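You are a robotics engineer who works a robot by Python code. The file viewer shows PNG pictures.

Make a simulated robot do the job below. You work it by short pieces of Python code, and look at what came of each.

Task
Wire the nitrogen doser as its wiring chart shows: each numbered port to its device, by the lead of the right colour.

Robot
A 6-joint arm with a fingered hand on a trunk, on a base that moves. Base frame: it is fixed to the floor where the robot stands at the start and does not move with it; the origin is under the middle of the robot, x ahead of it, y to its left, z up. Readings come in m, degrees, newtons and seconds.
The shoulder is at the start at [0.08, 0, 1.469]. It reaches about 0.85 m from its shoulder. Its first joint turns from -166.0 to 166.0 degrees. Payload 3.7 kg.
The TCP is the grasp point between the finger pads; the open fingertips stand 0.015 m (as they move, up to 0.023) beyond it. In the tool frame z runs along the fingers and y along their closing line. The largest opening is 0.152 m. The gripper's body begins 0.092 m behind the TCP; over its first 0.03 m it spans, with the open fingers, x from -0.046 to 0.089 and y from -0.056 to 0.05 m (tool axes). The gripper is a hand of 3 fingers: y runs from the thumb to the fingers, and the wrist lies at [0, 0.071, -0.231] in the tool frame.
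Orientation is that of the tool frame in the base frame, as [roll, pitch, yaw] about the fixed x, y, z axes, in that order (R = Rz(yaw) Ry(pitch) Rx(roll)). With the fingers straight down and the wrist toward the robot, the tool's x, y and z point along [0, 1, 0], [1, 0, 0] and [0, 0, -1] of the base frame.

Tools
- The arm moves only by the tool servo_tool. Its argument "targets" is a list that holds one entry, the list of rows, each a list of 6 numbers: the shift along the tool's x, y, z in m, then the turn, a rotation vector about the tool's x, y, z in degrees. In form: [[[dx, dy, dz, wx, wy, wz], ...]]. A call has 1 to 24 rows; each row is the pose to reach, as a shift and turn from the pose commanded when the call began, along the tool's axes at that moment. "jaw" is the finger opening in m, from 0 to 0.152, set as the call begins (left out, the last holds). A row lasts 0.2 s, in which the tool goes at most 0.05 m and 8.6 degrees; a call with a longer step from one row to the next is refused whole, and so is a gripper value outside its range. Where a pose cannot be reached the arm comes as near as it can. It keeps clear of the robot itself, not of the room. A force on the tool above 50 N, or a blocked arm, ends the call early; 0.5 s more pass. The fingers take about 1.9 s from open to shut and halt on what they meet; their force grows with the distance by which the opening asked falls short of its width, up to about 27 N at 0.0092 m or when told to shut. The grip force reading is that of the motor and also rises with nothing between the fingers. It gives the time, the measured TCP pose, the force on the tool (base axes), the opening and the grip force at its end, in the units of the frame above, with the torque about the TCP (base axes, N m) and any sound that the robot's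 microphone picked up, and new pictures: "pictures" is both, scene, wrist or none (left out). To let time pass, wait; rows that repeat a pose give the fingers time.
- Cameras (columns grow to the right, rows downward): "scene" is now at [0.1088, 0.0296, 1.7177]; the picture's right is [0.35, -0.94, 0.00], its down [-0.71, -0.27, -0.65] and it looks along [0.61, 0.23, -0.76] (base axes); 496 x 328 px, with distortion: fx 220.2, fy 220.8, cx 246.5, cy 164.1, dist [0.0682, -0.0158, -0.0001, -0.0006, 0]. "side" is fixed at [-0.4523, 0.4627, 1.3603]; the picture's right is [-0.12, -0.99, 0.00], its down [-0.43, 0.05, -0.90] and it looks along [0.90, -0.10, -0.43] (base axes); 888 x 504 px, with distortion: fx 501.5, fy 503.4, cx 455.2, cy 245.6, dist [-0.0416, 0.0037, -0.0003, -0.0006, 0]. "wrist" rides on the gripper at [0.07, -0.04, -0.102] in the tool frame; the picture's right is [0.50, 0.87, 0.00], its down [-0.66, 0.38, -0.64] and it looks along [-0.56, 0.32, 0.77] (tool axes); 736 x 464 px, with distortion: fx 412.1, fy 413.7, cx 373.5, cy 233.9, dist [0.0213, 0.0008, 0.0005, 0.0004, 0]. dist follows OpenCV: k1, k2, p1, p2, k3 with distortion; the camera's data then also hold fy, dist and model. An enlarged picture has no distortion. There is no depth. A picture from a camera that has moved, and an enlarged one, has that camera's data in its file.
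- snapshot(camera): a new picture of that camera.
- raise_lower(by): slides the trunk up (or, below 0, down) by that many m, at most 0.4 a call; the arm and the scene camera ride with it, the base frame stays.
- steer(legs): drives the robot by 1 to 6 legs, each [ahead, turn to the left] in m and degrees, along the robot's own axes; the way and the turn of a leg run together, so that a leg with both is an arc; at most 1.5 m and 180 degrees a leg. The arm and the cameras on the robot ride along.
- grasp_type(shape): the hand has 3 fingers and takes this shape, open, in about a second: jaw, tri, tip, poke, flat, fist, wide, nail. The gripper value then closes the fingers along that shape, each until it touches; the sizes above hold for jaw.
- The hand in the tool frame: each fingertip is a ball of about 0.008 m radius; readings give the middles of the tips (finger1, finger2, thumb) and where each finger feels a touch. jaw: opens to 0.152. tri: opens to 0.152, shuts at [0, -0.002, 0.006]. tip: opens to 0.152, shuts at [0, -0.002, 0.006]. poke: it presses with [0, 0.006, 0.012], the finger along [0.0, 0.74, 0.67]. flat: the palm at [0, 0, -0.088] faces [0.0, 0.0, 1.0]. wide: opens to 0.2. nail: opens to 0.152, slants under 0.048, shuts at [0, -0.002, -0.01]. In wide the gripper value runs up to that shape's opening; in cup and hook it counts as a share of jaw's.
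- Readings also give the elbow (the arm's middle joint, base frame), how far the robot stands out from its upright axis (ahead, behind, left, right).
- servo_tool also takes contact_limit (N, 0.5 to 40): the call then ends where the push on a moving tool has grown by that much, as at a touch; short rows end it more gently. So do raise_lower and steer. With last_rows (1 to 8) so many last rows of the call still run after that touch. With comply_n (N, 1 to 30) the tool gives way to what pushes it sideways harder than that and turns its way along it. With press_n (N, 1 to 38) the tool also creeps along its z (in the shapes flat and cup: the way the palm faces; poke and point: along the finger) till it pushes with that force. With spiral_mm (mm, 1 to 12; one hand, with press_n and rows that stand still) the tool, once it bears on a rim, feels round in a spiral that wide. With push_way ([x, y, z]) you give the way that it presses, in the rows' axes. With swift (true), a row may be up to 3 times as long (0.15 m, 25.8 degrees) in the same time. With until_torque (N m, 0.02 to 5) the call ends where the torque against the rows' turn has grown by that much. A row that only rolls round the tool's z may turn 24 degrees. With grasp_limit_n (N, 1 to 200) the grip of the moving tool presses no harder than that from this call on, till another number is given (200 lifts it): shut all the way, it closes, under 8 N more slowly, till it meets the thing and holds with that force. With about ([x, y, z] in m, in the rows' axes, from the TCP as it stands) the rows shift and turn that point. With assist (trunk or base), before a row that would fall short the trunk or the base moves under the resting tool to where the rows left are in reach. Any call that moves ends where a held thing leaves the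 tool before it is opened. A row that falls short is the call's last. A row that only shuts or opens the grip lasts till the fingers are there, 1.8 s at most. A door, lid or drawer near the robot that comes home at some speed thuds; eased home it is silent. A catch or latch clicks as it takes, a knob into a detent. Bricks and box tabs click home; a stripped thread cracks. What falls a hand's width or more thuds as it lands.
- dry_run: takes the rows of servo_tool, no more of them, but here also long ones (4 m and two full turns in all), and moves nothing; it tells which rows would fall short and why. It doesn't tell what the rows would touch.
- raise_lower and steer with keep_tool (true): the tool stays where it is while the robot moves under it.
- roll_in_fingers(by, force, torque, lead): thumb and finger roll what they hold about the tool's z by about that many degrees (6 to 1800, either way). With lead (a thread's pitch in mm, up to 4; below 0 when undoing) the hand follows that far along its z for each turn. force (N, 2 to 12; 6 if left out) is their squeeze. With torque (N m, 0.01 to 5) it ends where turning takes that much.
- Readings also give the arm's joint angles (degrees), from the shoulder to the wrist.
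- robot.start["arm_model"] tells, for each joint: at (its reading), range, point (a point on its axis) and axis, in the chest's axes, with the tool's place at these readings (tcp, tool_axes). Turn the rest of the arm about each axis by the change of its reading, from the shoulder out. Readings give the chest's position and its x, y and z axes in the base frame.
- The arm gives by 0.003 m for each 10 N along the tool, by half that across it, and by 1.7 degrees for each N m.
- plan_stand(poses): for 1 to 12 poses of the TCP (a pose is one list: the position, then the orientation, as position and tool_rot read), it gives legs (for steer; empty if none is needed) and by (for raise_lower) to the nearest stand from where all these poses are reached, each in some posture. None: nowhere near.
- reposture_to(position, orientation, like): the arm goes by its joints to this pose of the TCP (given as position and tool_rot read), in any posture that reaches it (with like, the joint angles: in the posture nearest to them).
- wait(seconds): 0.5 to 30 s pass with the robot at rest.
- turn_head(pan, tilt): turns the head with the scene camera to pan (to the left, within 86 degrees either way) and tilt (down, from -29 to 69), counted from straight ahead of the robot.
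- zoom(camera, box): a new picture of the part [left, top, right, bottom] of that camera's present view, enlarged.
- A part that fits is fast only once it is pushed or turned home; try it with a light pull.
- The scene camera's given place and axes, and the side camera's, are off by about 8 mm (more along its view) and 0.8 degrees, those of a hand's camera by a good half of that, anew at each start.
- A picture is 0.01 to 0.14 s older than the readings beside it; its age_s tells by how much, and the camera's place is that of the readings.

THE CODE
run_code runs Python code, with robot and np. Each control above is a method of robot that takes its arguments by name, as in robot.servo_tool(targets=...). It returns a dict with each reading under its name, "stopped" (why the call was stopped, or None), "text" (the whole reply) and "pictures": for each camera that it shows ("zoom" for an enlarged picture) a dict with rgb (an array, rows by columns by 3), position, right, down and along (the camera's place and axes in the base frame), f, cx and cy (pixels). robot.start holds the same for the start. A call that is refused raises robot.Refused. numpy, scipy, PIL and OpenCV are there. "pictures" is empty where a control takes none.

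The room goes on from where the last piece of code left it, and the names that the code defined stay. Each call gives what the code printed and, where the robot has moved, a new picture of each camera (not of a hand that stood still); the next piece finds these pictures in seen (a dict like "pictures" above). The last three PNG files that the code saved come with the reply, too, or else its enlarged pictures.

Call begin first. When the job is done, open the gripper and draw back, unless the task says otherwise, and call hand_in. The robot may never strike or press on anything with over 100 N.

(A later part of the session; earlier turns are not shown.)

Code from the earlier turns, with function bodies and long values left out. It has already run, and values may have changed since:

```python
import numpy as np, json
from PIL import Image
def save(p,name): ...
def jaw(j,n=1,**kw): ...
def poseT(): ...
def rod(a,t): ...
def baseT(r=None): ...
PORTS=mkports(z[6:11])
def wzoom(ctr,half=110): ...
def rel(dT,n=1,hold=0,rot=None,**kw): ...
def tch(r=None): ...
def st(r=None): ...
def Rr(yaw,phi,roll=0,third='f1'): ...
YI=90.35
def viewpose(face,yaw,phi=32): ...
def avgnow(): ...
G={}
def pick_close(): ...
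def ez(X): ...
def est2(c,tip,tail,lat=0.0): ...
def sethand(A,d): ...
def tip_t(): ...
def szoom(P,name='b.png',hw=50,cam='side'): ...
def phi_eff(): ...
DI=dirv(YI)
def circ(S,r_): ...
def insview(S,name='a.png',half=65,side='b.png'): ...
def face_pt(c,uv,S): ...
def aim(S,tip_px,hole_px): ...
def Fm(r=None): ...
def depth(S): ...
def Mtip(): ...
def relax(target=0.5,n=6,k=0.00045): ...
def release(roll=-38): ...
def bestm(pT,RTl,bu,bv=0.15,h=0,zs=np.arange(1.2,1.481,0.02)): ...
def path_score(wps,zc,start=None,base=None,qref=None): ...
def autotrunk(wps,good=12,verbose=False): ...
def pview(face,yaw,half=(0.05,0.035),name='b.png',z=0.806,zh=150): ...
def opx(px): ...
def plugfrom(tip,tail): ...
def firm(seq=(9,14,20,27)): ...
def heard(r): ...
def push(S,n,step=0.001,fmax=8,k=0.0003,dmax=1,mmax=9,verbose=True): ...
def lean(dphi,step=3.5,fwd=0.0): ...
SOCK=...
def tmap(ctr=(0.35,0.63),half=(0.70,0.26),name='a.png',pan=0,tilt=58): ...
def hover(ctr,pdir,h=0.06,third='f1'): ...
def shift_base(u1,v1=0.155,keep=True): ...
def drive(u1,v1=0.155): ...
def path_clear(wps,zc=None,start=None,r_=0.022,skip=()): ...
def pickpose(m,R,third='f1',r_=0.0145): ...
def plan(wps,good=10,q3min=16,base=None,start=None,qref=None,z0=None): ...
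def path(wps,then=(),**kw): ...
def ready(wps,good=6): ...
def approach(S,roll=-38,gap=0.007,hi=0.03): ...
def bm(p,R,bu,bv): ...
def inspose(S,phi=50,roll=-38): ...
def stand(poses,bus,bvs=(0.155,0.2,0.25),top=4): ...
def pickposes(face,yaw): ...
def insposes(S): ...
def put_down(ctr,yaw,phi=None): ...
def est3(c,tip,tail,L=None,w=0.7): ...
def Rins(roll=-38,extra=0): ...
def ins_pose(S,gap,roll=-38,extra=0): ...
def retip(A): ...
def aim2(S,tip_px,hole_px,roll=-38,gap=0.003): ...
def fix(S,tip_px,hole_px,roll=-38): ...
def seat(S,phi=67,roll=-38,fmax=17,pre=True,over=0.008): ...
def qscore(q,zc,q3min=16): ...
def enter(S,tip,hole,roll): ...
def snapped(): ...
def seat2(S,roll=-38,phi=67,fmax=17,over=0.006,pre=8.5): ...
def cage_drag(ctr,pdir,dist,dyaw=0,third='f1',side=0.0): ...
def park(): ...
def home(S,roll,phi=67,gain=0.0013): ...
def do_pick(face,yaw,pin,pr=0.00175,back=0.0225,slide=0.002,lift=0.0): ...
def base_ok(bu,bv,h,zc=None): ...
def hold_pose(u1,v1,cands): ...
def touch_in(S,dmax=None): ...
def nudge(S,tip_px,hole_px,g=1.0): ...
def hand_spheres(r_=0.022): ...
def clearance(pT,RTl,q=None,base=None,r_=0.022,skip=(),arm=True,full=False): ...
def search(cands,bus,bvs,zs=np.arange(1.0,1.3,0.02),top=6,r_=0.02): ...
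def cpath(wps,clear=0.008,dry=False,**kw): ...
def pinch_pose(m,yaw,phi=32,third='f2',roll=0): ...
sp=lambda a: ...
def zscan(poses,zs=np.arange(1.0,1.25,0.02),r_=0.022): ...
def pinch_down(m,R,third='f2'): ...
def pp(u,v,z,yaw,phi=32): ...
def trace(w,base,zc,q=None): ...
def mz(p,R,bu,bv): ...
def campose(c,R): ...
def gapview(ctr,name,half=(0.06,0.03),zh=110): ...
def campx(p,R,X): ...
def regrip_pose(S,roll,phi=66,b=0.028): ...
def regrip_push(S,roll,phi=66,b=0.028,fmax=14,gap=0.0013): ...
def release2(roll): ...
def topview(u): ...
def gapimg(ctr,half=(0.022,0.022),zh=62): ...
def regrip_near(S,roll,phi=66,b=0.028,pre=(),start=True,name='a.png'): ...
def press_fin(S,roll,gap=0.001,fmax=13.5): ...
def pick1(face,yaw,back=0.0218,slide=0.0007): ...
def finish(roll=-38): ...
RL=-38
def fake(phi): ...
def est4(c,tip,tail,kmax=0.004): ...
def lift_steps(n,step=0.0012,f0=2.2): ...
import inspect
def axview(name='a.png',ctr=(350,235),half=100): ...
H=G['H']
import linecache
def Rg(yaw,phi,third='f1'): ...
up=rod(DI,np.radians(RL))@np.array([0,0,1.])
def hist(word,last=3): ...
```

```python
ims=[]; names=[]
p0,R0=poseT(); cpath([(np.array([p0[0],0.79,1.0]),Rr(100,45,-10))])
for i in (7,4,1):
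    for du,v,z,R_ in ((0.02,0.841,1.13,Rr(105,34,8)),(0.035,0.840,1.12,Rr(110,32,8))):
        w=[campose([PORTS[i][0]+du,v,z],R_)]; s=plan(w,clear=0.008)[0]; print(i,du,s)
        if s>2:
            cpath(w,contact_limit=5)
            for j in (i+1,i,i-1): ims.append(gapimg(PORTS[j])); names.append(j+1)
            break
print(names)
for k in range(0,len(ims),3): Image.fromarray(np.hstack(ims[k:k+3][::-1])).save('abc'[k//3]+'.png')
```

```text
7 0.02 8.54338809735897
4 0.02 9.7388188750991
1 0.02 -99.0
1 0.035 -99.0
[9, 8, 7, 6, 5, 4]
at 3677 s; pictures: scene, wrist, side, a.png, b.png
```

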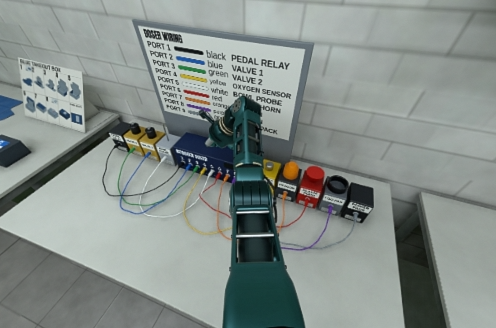

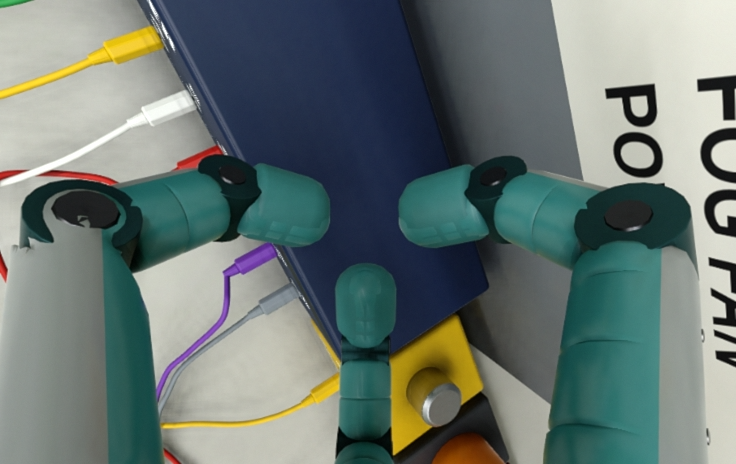

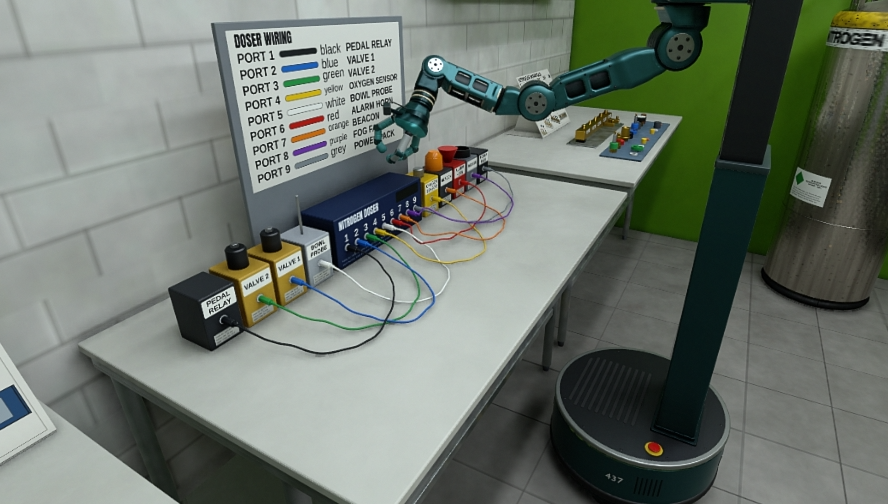

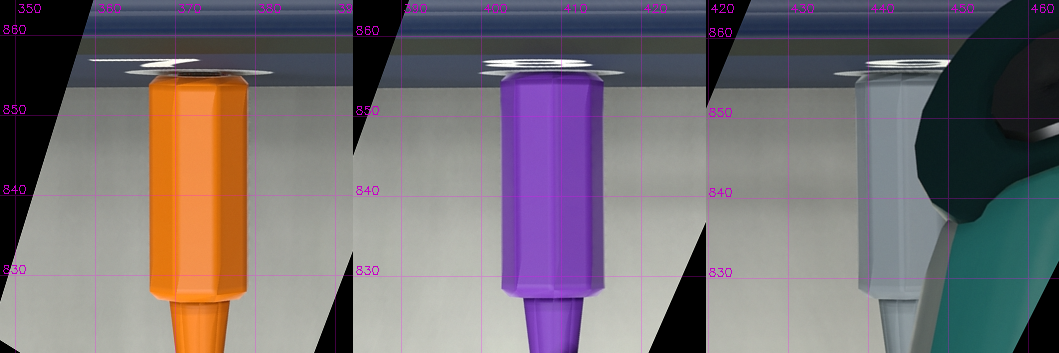

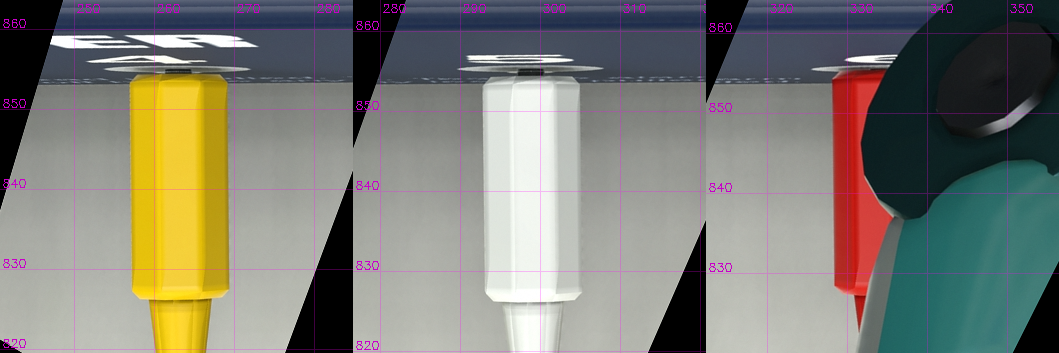

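```python
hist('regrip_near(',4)
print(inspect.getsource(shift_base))
for i in (4,3):
    print(i+1); stand([regrip_pose(PORTS[i],-36),(regrip_pose(PORTS[i],-36)[0]-0.045*DI+[0,0,0.06],regrip_pose(PORTS[i],-36)[1])],np.arange(0.4,0.76,0.05),bvs=(0.155,0.2,0.25))
    print('here',bm(*regrip_pose(PORTS[i],-36),*baseT()[:2]))
```

```text
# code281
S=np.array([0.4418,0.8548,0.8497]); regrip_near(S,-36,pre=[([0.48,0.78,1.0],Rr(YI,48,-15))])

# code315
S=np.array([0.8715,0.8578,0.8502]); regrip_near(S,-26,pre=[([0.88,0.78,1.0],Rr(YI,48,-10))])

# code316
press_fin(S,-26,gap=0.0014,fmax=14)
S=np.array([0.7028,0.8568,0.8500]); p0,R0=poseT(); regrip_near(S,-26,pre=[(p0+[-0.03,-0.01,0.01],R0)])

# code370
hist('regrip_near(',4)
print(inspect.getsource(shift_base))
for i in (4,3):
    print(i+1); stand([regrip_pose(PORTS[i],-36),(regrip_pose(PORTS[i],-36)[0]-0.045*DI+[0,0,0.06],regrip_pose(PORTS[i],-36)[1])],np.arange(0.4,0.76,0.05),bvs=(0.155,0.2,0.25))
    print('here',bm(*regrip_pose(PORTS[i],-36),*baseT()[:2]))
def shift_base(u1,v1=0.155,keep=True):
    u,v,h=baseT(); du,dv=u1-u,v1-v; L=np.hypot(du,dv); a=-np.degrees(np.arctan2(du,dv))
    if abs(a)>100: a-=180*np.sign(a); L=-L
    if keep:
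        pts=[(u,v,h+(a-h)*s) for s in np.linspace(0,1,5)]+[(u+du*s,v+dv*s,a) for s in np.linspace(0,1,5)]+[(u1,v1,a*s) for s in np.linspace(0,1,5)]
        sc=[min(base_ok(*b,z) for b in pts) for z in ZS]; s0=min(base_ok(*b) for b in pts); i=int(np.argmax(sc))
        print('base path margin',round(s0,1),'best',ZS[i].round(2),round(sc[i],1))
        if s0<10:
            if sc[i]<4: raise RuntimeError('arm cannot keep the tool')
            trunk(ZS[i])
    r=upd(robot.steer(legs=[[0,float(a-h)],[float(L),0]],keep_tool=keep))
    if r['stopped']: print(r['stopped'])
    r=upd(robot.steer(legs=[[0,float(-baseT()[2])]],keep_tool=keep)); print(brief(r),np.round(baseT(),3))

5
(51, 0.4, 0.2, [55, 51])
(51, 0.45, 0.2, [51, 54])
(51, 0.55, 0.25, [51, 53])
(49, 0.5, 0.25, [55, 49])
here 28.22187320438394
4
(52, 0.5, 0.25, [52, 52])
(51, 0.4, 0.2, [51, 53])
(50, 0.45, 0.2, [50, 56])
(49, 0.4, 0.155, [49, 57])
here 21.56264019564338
at 3677 s; pictures: none, as the robot has not moved
```

```python
p0,R0=poseT(); cpath([(np.array([0.42,0.77,1.03]),Rr(100,45,-5))]); park(); st()
drive(0.45,0.2); print(baseT())
```

```text
p=[ 639.2  767.8 1060.8] F=[-0.4 -0.1 -0.8] w=0.0265 gf=0.0 rad=[[20.8, 22.3, 20.5], [-10.1, -9.7, -10.0]] tipsz=[1082.9 1062.8 1053.6] touch=None  []
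t=3695.1 T=[0.3895 0.7708 1.0609] F=[0.1 0.6 0.3] w=0.0265 gf=0.1 J=[-6.2, 13.2, 0.0, 121.1, 21.3, -105.0, 50.8] [ 0.449  0.201 -0.7  ]
(np.float64(0.44876368211080564), np.float64(0.20122635915394335), np.float64(-0.7000000000000028))
at 3695 s; pictures: scene, wrist, side
```

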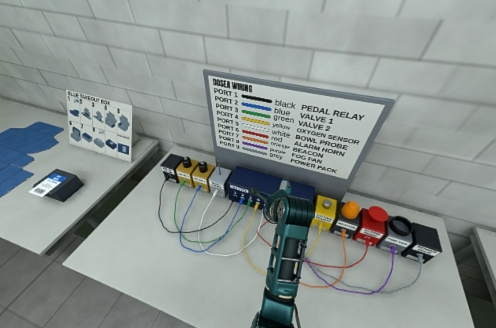

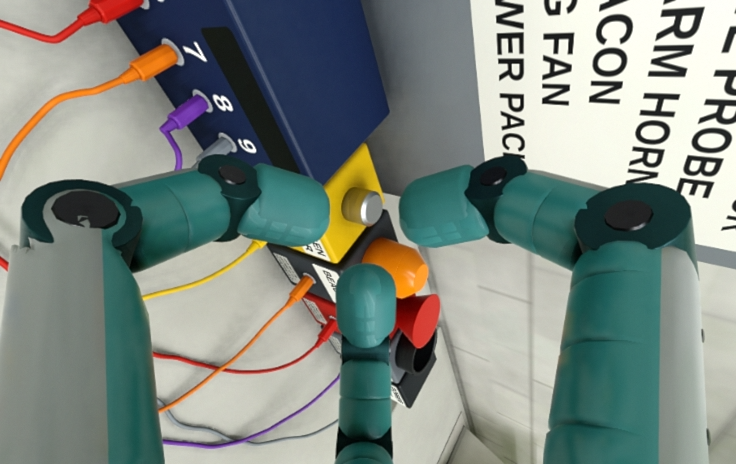

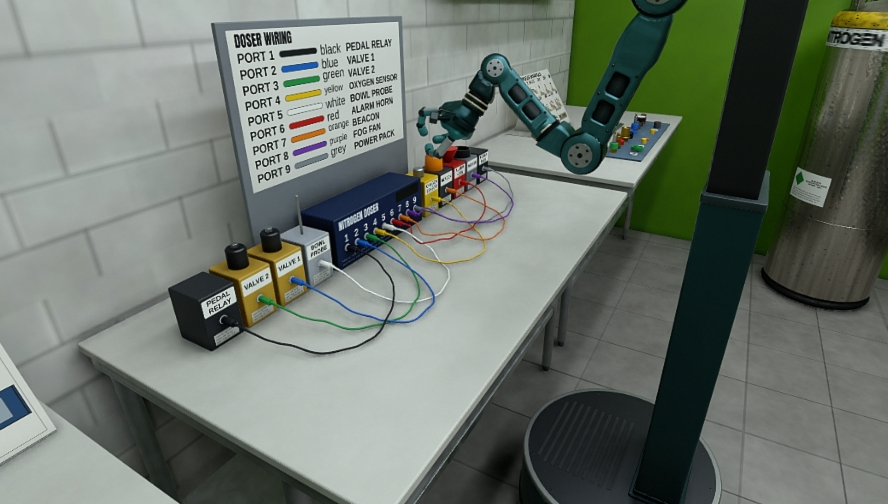

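```python
for nm,s in [('p2',PORTS[1]),('p1',PORTS[0])]+[(k,SOCK[k]) for k in ('probe','v1','v2','pedal')]:
    w=[campose([s[0]+0.02,0.838,1.15],Rr(105,34,8))]; print(nm,(w[0][0]*1000).round(0),clearance(*w[0],full=True)[:2],plan(w,clear=0.008)[0])
ims=[]
cpath([(np.array([0.30,0.79,1.06]),Rr(100,45,-10))])
w=[campose([PORTS[1][0]+0.035,0.840,1.14],Rr(105,34,8))]; cpath(w,contact_limit=5)
for j in (0,1,2): ims.append(gapimg(PORTS[j]))
Image.fromarray(np.hstack(ims)).save('a.png'); st()
```

```text
p2 [ 257.  875. 1034.] [(np.float64(65.8), 'chart', 4), (np.float64(91.0), 'doser', 10)] 8.479347111689961
p1 [ 222.  875. 1034.] [(np.float64(65.8), 'chart', 4), (np.float64(91.0), 'doser', 10)] 9.033389265422898
probe [ 132.  875. 1034.] [(np.float64(35.3), 'probetop', 16), (np.float64(65.8), 'chart', 4)] 9.773588477886292
v1 [  46.  875. 1034.] [(np.float64(22.2), 'probetop', 10), (np.float64(65.8), 'chart', 4)] 9.911170799834181
v2 [ -38.  875. 1034.] [(np.float64(32.2), 'probetop', 10), (np.float64(56.6), 'v1top', 10)] -99.0
pedal [-122.  875. 1034.] [(np.float64(56.6), 'v2top', 10), (np.float64(62.1), 'v1top', 10)] -99.0
p=[ 271.7  875.  1024.3] F=[0.4 0.1 0. ] w=0.0265 gf=0.1 rad=[[20.8, 22.3, 20.5], [-10.1, -9.7, -10.0]] tipsz=[1044.  1023.6 1029.3] touch=None  []
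at 3703 s; pictures: scene, wrist, side, a.png
```

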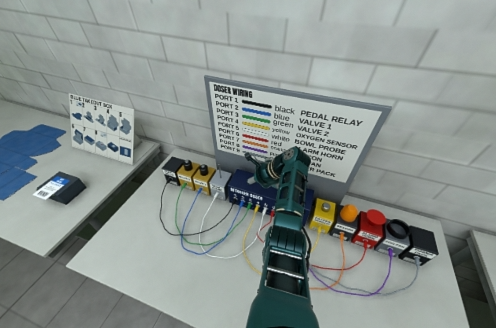

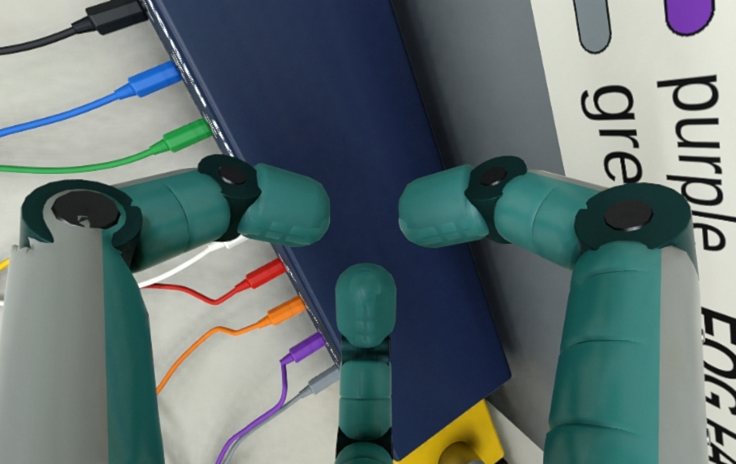

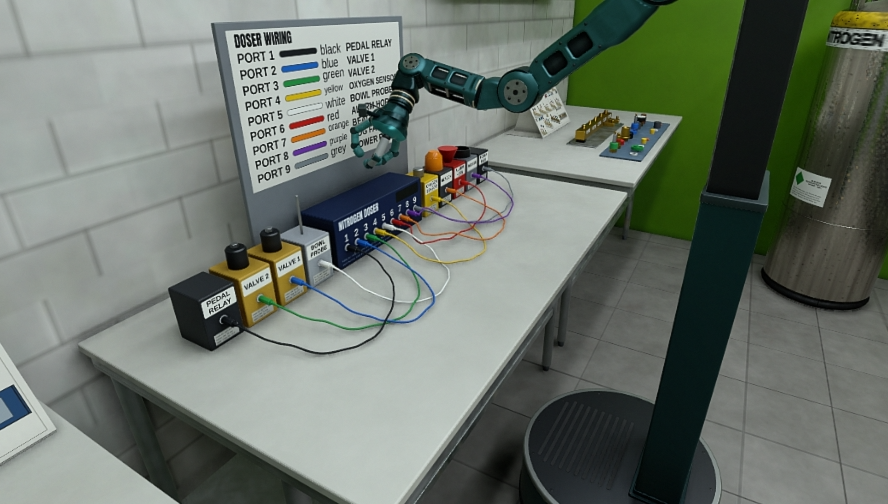

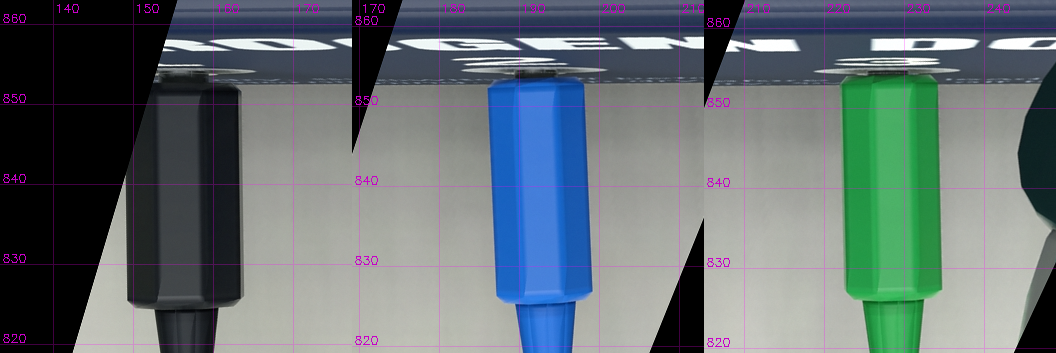

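```python
S=np.array([0.2992,0.8542,0.8497]); regrip_near(S,-36,pre=[([0.32,0.78,1.0],Rr(YI,48,-15))])
```

```text
p=[297.7 826.  851.3] F=[ 0.1 -1.7  0.2] w=0.0229 gf=0.1 rad=[[19.7, 19.6, 19.8], [-10.1, -10.1, -10.9]] tipsz=[869.5 857.7 837.7] touch=None  []
at 3717 s; pictures: scene, wrist, side, a.png
```

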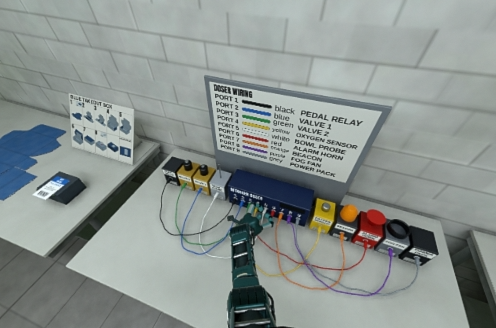

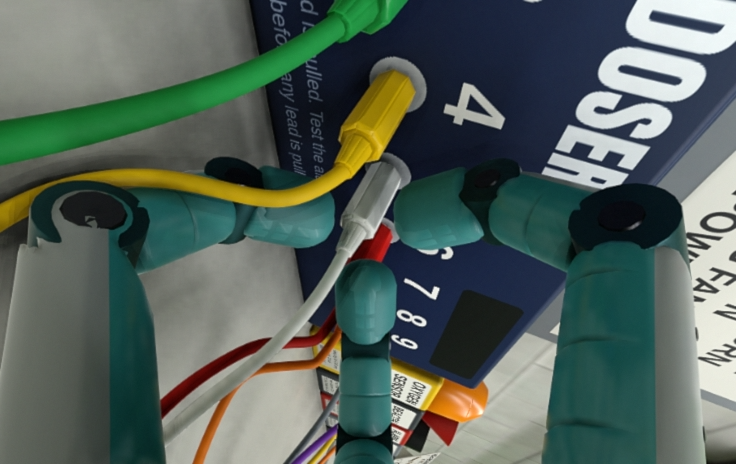

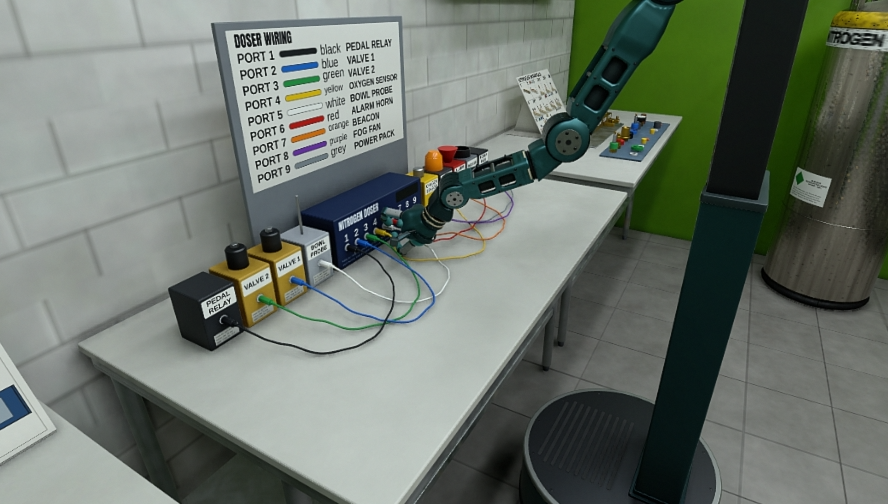

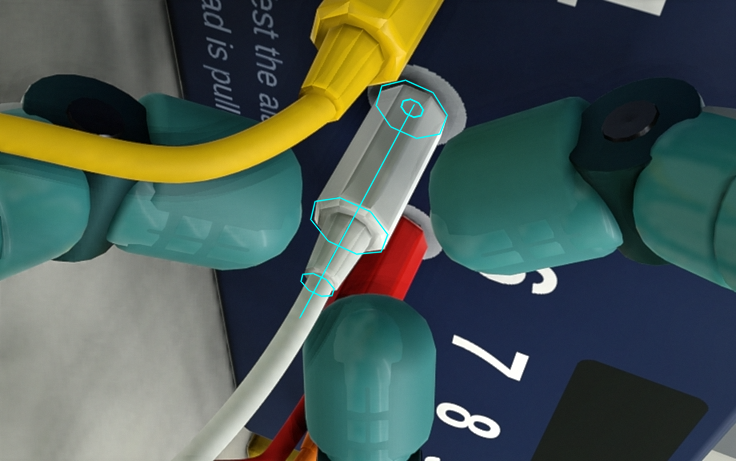

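```python
def press_boot(S_,roll,gap=0.001,fmax=14):
    global S
    S=np.array(S_)
    r=jaw(0.006,n=6,grasp_limit_n=27); st()
    if tch(r) is None: raise RuntimeError('nothing touched')
    p,R=avgnow(); G.update(pin=0.009,pr=0.00275,back=0.033); sethand(R.T@(S+(0.009-gap)*DI-p),R.T@DI)
    res=push(S,14,fmax=fmax,mmax=0.3,k=0.00012,dmax=0.016); st()
    relax(target=0.0)
    r=jaw(0.019,n=3); st()
def leave(roll,first=0.014):
    r=rel(-first*DI,n=4,hold=1,contact_limit=3); st()
    r=rel(-0.006*DI+[0,0,0.006],n=2); r=jaw(0.026,n=2)
    up=rod(DI,np.radians(roll))@np.array([0,0,1.])
    r=rel(-0.012*DI+0.008*up+[0,0,0.008],n=4,contact_limit=3); st()
    r=rel(-0.010*DI+0.005*up+[0,0,0.042],n=5,contact_limit=3); st()
press_boot(S,-36)
zp=wzoom((370,200),80); save(zp,'a.png')
```

```text
p=[297.2 824.3 852. ] F=[-0.  -1.2 -0.1] w=0.005 gf=0.4 rad=[[8.8, 11.6, 11.4], [-10.7, -9.0, -10.3]] tipsz=[862.2 857.8 845.4] touch=[None, [300.3, 815.2, 851.7], [296.5, 813.0, 848.8]]  []
d9.8 F[ 0.2 -3.3  0.3] M0.04  | d9.8 F[-0.2 -3.6 -0.2] M0.01  | d10.0 F[ 0.2 -4.5  0.1] M0.05  | d10.1 F[ 0.4 -5.9 -0.1] M0.05  | d10.8 F[ 0.2 -7.5  0.8] M0.06  | d11.0 F[ 0.7 -8.6  0.2] M0.05  | d11.2 F[ 0.3 -9.7  0. ] M0.04  | d11.7 F[  0.  -10.3   0.4] M0.06  | d12.7 F[  0.5 -11.1   0.6] M0.03  | d13.1 F[  0.5 -11.8   0.8] M0.05  | d13.0 F[ -0.2 -13.3   1.1] M0.04  | d13.1 F[  0.1 -15.3   2. ] M0.11 
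push -> force
p=[298.  829.5 850.2] F=[  0.1 -15.3   2. ] w=0.0074 gf=4.3 rad=[[9.7, 12.0, 11.5], [-11.1, -10.8, -10.6]] tipsz=[861.3 855.6 843.7] touch=[[298.2, 826.6, 854.9], [302.3, 824.6, 851.1], [295.5, 824.1, 845.6]]  []
relaxed F [ 0.3  0.2 -0.1] M [ 0.01 -0.01  0.01] d 10.7
p=[297.2 826.5 853. ] F=[0.1 0.1 0.3] w=0.0181 gf=0.0 rad=[[17.4, 17.3, 18.1], [-9.9, -10.1, -9.7]] tipsz=[868.9 858.4 840.7] touch=None  []
at 3737 s; pictures: scene, wrist, side, a.png
```

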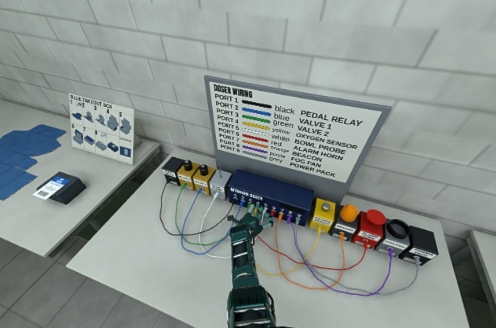

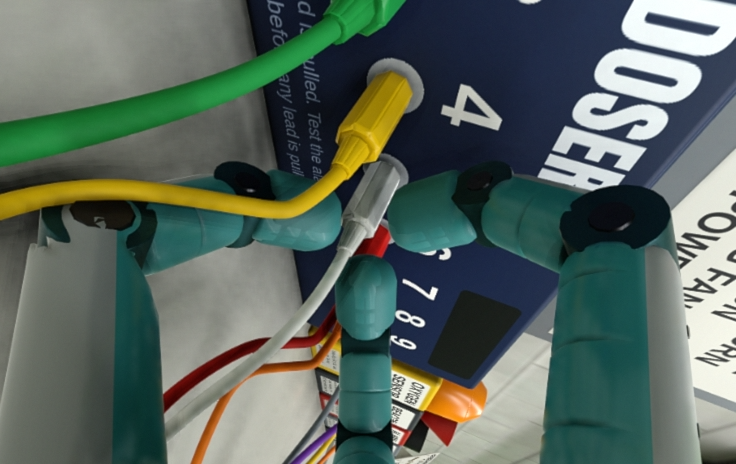

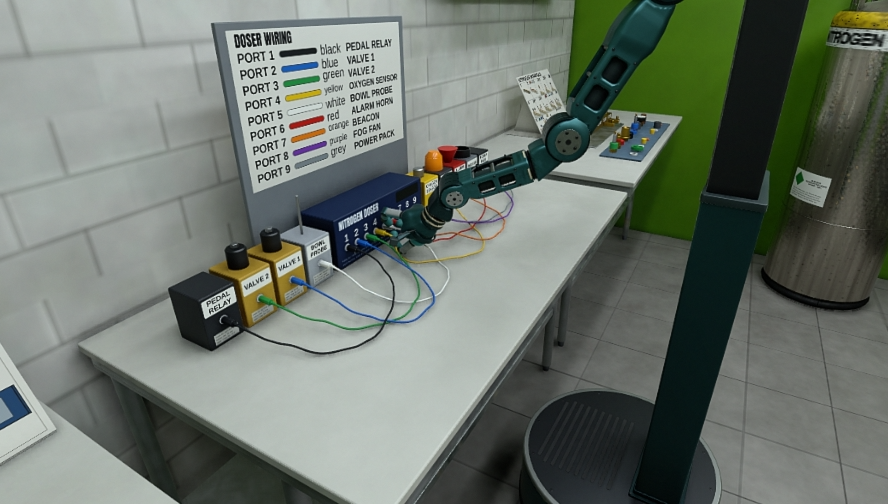

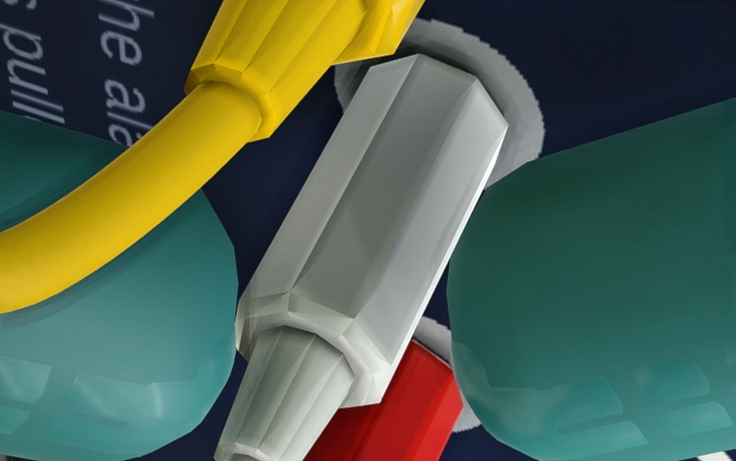

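```python
r=rel(-0.014*DI,n=4,hold=1,contact_limit=3); st()
r=rel(-0.008*DI+[0.004,0,0.008],n=3,contact_limit=3); r=jaw(0.024,n=2); st()
r=rel(-0.010*DI+[0.006,0,0.016],n=4,contact_limit=3); st()
G['cs']=szoom(S-0.05*DI,'b.png',hw=74)
```

```text
p=[297.  812.4 852.4] F=[ 0.1 -0.7  0.1] w=0.0182 gf=0.0 rad=[[17.4, 17.3, 18.1], [-9.9, -10.1, -9.7]] tipsz=[868.3 857.8 840.1] touch=None  []
p=[300.4 805.1 860.7] F=[-0.1  0.   0.1] w=0.0229 gf=0.0 rad=[[19.8, 20.2, 21.1], [-10.2, -9.9, -10.2]] tipsz=[878.6 867.2 845.4] touch=None  []
p=[308.1 794.2 876.7] F=[-0.4 -0.5  0.8] w=0.0229 gf=0.0 rad=[[19.8, 20.2, 21.1], [-10.2, -9.9, -10.2]] tipsz=[894.6 883.2 861.5] touch=None  []
at 3742 s; pictures: scene, wrist, side, b.png
```

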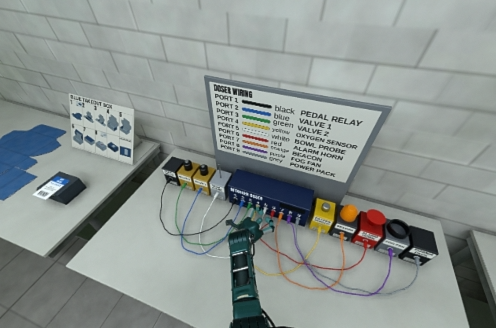

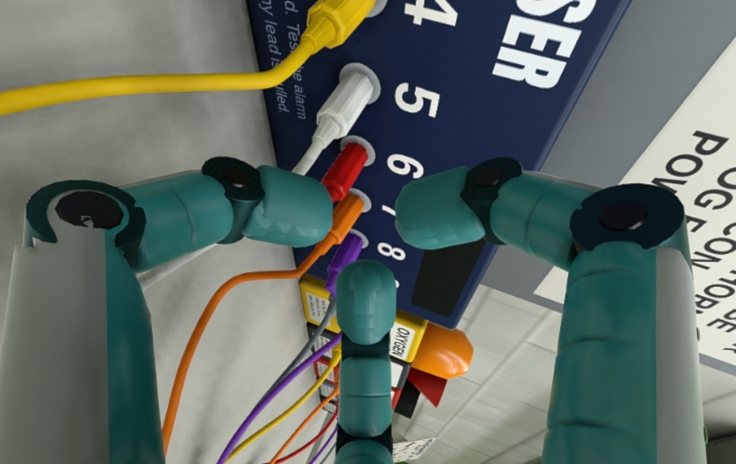

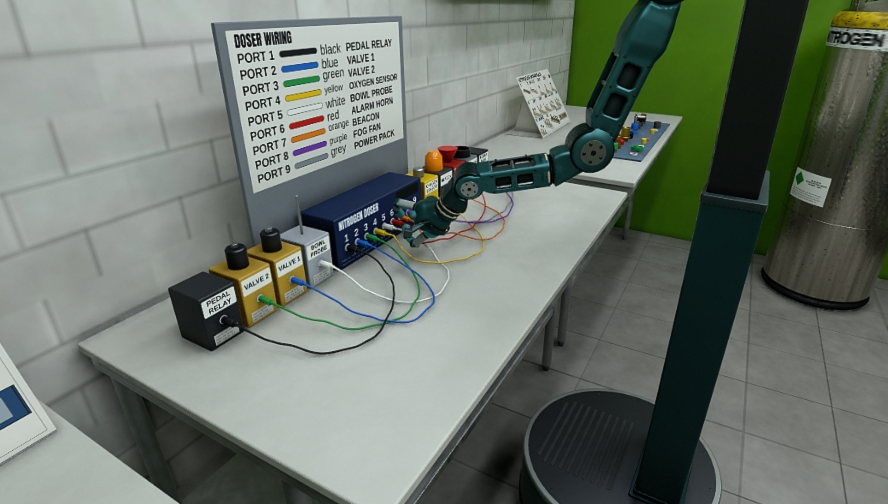

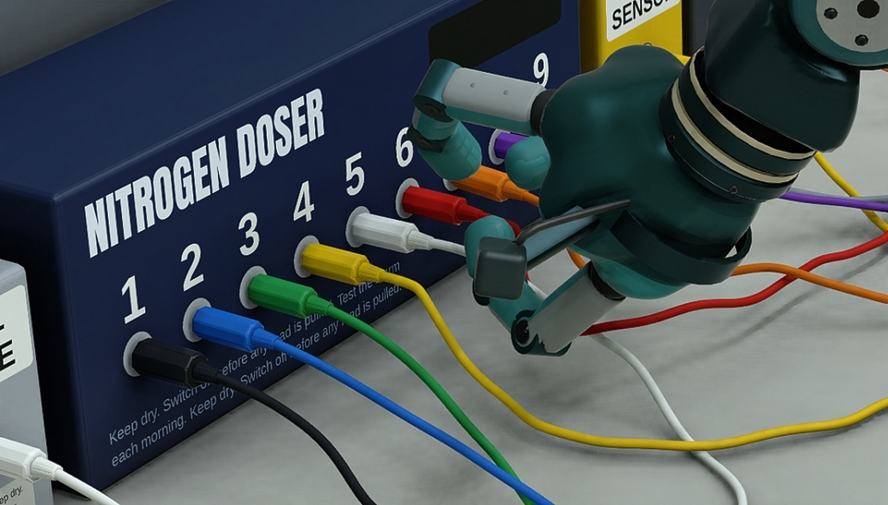

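```python
r=rel([0,0,0.035],n=4,contact_limit=3)
S=np.array([0.2634,0.8539,0.8497]); p0,R0=poseT(); regrip_near(S,-36,pre=[(p0+[-0.02,0,0.0],R0)])
```

```text
p=[262.8 825.6 852.1] F=[-0.9  0.3  0.3] w=0.0233 gf=0.0 rad=[[19.8, 20.2, 20.1], [-10.2, -9.9, -10.1]] tipsz=[870.  858.5 837.8] touch=None  []
at 3753 s; pictures: scene, wrist, side, a.png
```

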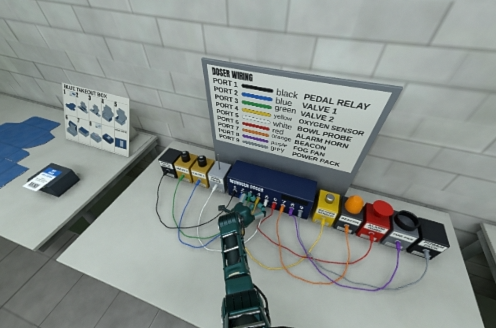

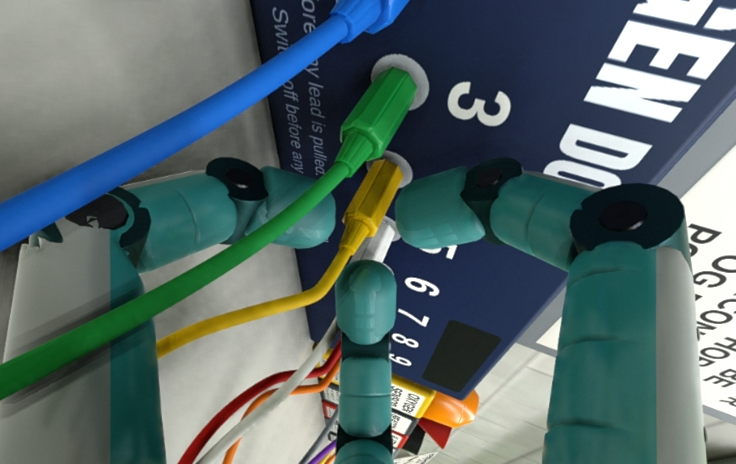

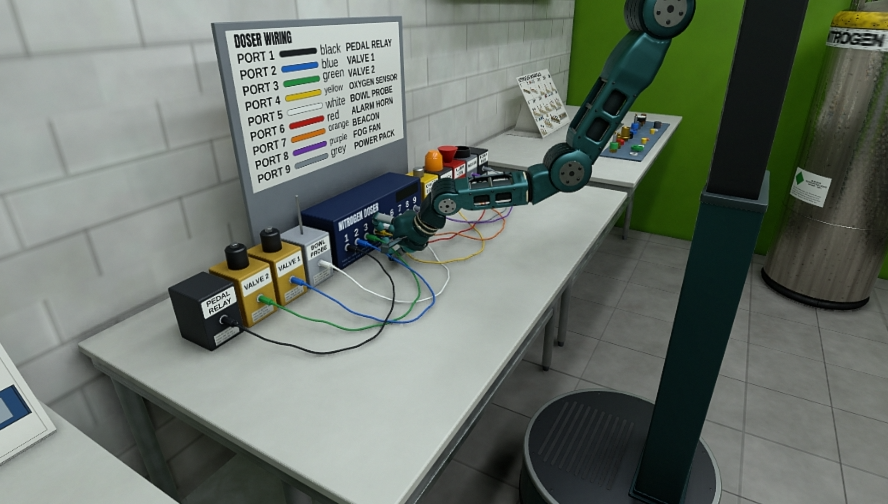

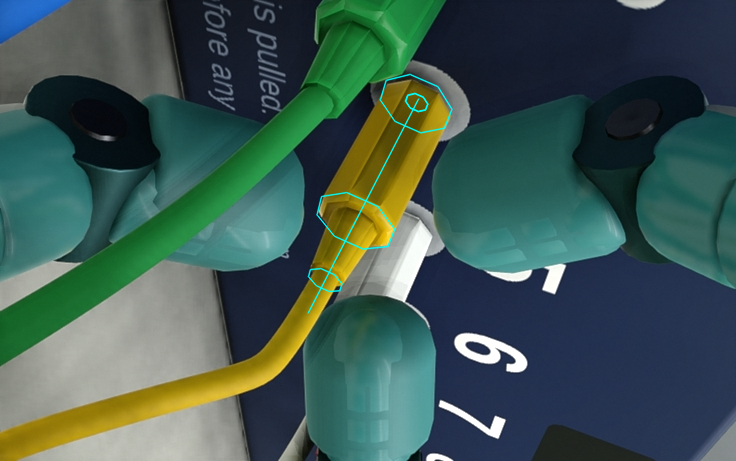

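```python
r=rel(0.001*DI,hold=1)
press_boot(S,-36,gap=0.0007)
zp=wzoom((370,200),80); save(zp,'a.png')
r=rel(-0.016*DI,n=4,hold=1,contact_limit=3); st()
r=rel(-0.008*DI+[0.004,0,0.008],n=3,contact_limit=3); r=jaw(0.024,n=2); st()
r=rel(-0.010*DI+[0.008,0,0.016],n=4,contact_limit=3); st()
G['cs']=szoom(S-0.05*DI,'b.png',hw=74)
```

```text
p=[263.7 825.1 851.8] F=[ 0.1 -0.9 -0.1] w=0.0062 gf=1.3 rad=[[9.8, 9.8, 11.6], [-11.1, -10.1, -10.3]] tipsz=[862.7 856.7 844.8] touch=[None, [266.5, 813.6, 852.4], [262.7, 814.9, 850.0]]  []
d8.2 F[-0.2 -2.8  0.3] M0.03  | d8.3 F[ 0.2 -3.4 -0.2] M0.01  | d10.6 F[-0.  -3.7  0.4] M0.02  | d10.9 F[-0.1 -5.7  0.3] M0.03  | d9.7 F[ 0.1 -6.8 -0.3] M0.02  | d9.8 F[-0.4 -7.6 -0.1] M0.04  | d10.1 F[-0.5 -8.9  0.1] M0.03  | d10.2 F[-0.1 -9.4  0. ] M0.02  | d11.8 F[  0.1 -10.7   0.4] M0.03  | d11.9 F[ -0.  -12.9   1.5] M0.05  | d11.9 F[  0.1 -15.1   2.3] M0.07 
push -> force
p=[262.3 828.7 849.6] F=[  0.1 -15.1   2.3] w=0.0073 gf=4.5 rad=[[10.4, 11.9, 9.8], [-10.9, -10.7, -9.6]] tipsz=[861.  855.5 844.1] touch=[[256.9, 827.2, 852.9], [266.7, 824.6, 851.3], [259.5, 822.7, 846.2]]  []
relaxed F [-0.  -0.4  0.2] M [ 0.02  0.01 -0.01] d 9.5
p=[262.6 826.7 851.8] F=[-0.2 -0.1 -0.1] w=0.0187 gf=0.1 rad=[[17.0, 17.5, 18.1], [-9.7, -10.3, -10.0]] tipsz=[867.8 858.  839.5] touch=None  []
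p=[262.3 810.5 851.5] F=[-0.5 -0.1  0.6] w=0.0187 gf=0.0 rad=[[17.0, 17.5, 18.1], [-9.7, -10.3, -10.0]] tipsz=[867.5 857.7 839.2] touch=None  []
p=[266.1 803.  857.6] F=[-0.2 -0.1  0.2] w=0.023 gf=0.0 rad=[[19.6, 21.2, 20.9], [-9.9, -10.5, -9.7]] tipsz=[875.9 863.6 842.2] touch=None  []
p=[274.  791.2 875.5] F=[-0.  -0.6  0.2] w=0.0231 gf=0.0 rad=[[20.5, 21.2, 20.9], [-10.7, -10.5, -9.7]] tipsz=[894.  881.5 860.1] touch=None  []
at 3776 s; pictures: scene, wrist, side, a.png, b.png
```

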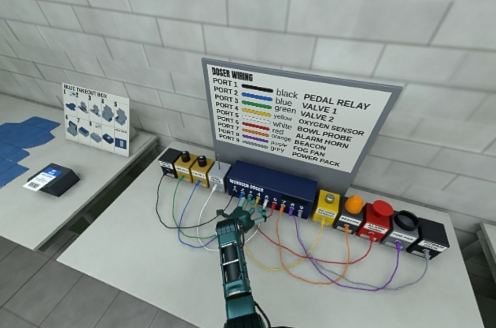

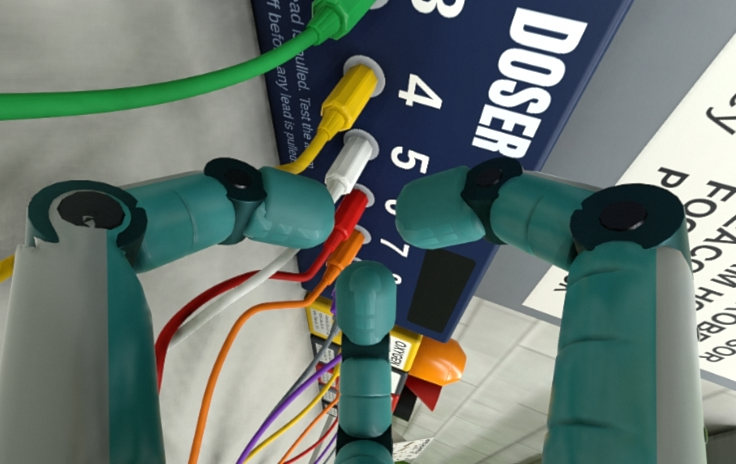

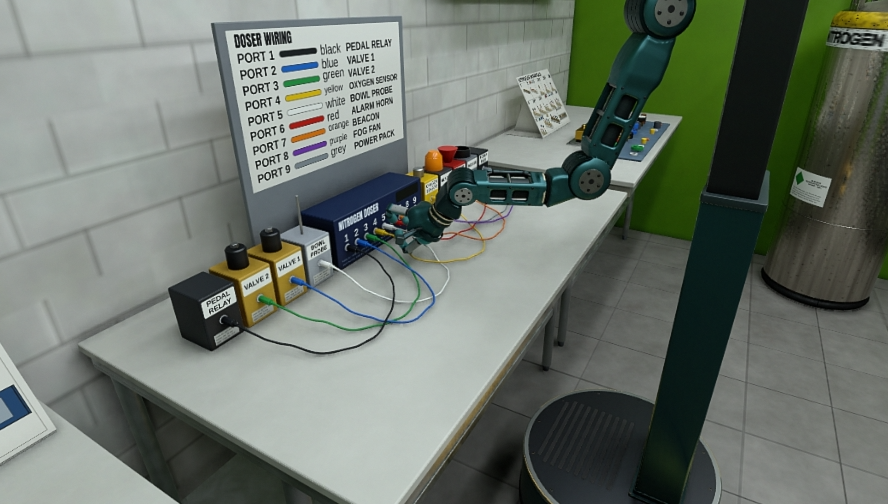

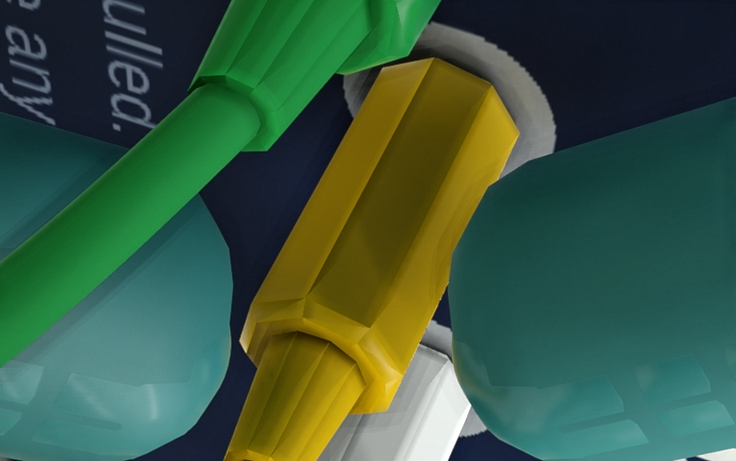

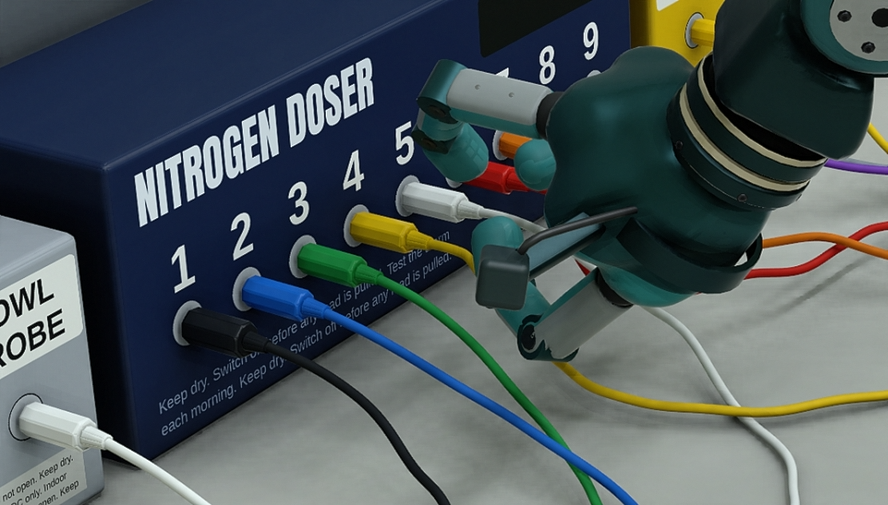

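```python
r=rel([0,0,0.04],n=4,contact_limit=3)
S=np.array([0.1923,0.8534,0.8497]); p0,R0=poseT(); regrip_near(S,-36,pre=[(p0+[-0.05,0,0.0],R0)])
G['cs']=szoom(S-0.05*DI,'b.png',hw=74)
```

```text
p=[191.3 824.8 851.3] F=[-0.3 -0.3 -0.8] w=0.0235 gf=0.1 rad=[[20.5, 19.6, 20.9], [-10.7, -10.2, -9.7]] tipsz=[869.8 857.6 835.9] touch=None  []
at 3788 s; pictures: scene, wrist, side, a.png, b.png
```

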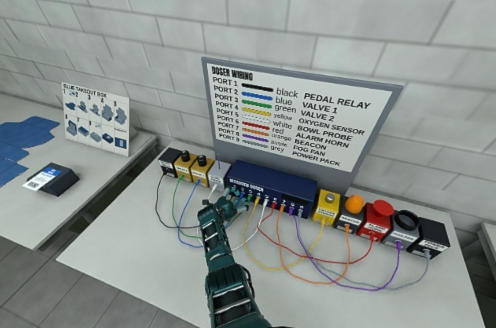

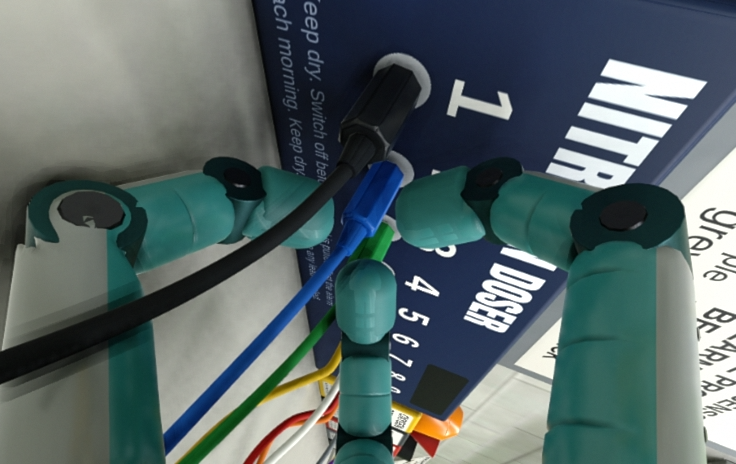

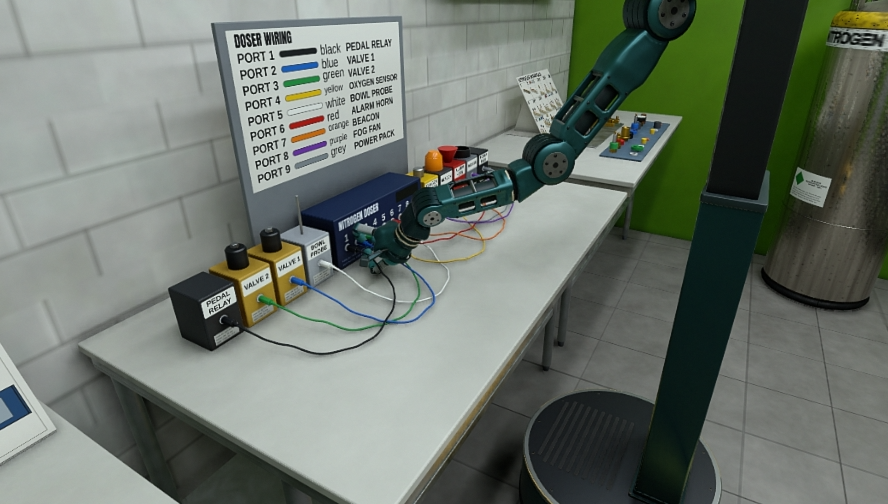

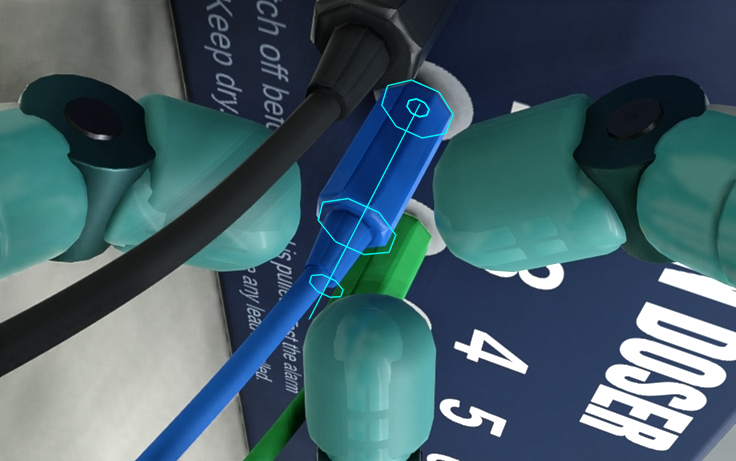

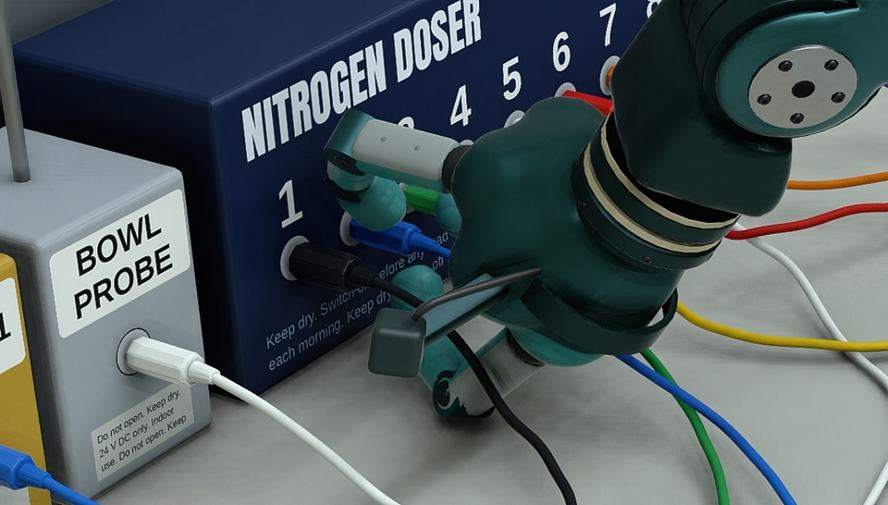

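```python
def leave2():
    r=rel(-0.016*DI,n=4,hold=1,contact_limit=3); st()
    r=rel(-0.008*DI+[0.004,0,0.008],n=3,contact_limit=3); r=jaw(0.024,n=2); st()
    r=rel(-0.010*DI+[0.008,0,0.016],n=4,contact_limit=3); st()
r=rel(0.001*DI,hold=1)
press_boot(S,-36,gap=0.0011)
zp=wzoom((370,200),80); save(zp,'a.png')
leave2()
G['cs']=szoom(S-0.05*DI,'b.png',hw=74)
```

```text
p=[191.9 825.  851.6] F=[ 0.  -1.1 -0.1] w=0.0062 gf=1.0 rad=[[9.5, 10.4, 12.1], [-10.8, -9.7, -9.2]] tipsz=[862.1 855.8 844. ] touch=[None, [195.2, 816.6, 850.4], [189.8, 814.6, 848.8]]  []
d8.0 F[-0.5 -3.1 -0.3] M0.02  | d8.2 F[ 0.3 -4.4 -0. ] M0.01  | d8.4 F[ 0.4 -6.   0. ] M0.04  | d10.0 F[ 0.3 -7.2 -0.3] M0.05  | d10.3 F[ 0.1 -8.4 -0.2] M0.02  | d10.5 F[  0.2 -10.2   0.1] M0.04  | d10.6 F[  0.3 -10.4   0.4] M0.01  | d10.8 F[ -0.2 -13.1   0.4] M0.03  | d10.8 F[  0.2 -14.6   1. ] M0.02 
push -> force
p=[190.6 827.9 850.1] F=[  0.2 -14.6   1. ] w=0.0078 gf=4.7 rad=[[9.5, 12.1, 11.9], [-11.9, -11.2, -10.6]] tipsz=[861.2 856.4 843.2] touch=[[190.1, 826.5, 854.8], [195.0, 823.1, 851.6], [188.2, 822.7, 845.6]]  []
relaxed F [-0.6 -0.6  0.3] M [-0.01 -0.05 -0.01] d 10.8
p=[189.2 828.  852.9] F=[ 0.1 -0.3  0. ] w=0.0184 gf=0.0 rad=[[17.9, 16.8, 18.3], [-9.3, -9.7, -9.8]] tipsz=[869.2 858.2 839.9] touch=None  []
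p=[190.2 810.7 851.8] F=[-0.5  0.2 -0.3] w=0.0184 gf=0.1 rad=[[17.9, 18.8, 18.3], [-9.3, -10.2, -9.8]] tipsz=[868.1 858.  838.8] touch=None  []
p=[194.8 802.9 859.9] F=[-0.2  0.2 -0.1] w=0.023 gf=0.0 rad=[[19.6, 19.5, 19.7], [-9.8, -9.3, -9.2]] tipsz=[877.7 865.8 845.5] touch=None  []
p=[203.5 793.4 876.2] F=[ 0.  -0.4  0. ] w=0.023 gf=0.1 rad=[[19.6, 19.5, 21.1], [-9.8, -9.3, -9.7]] tipsz=[894.1 882.1 861.1] touch=None  []
at 3809 s; pictures: scene, wrist, side, a.png, b.png
```

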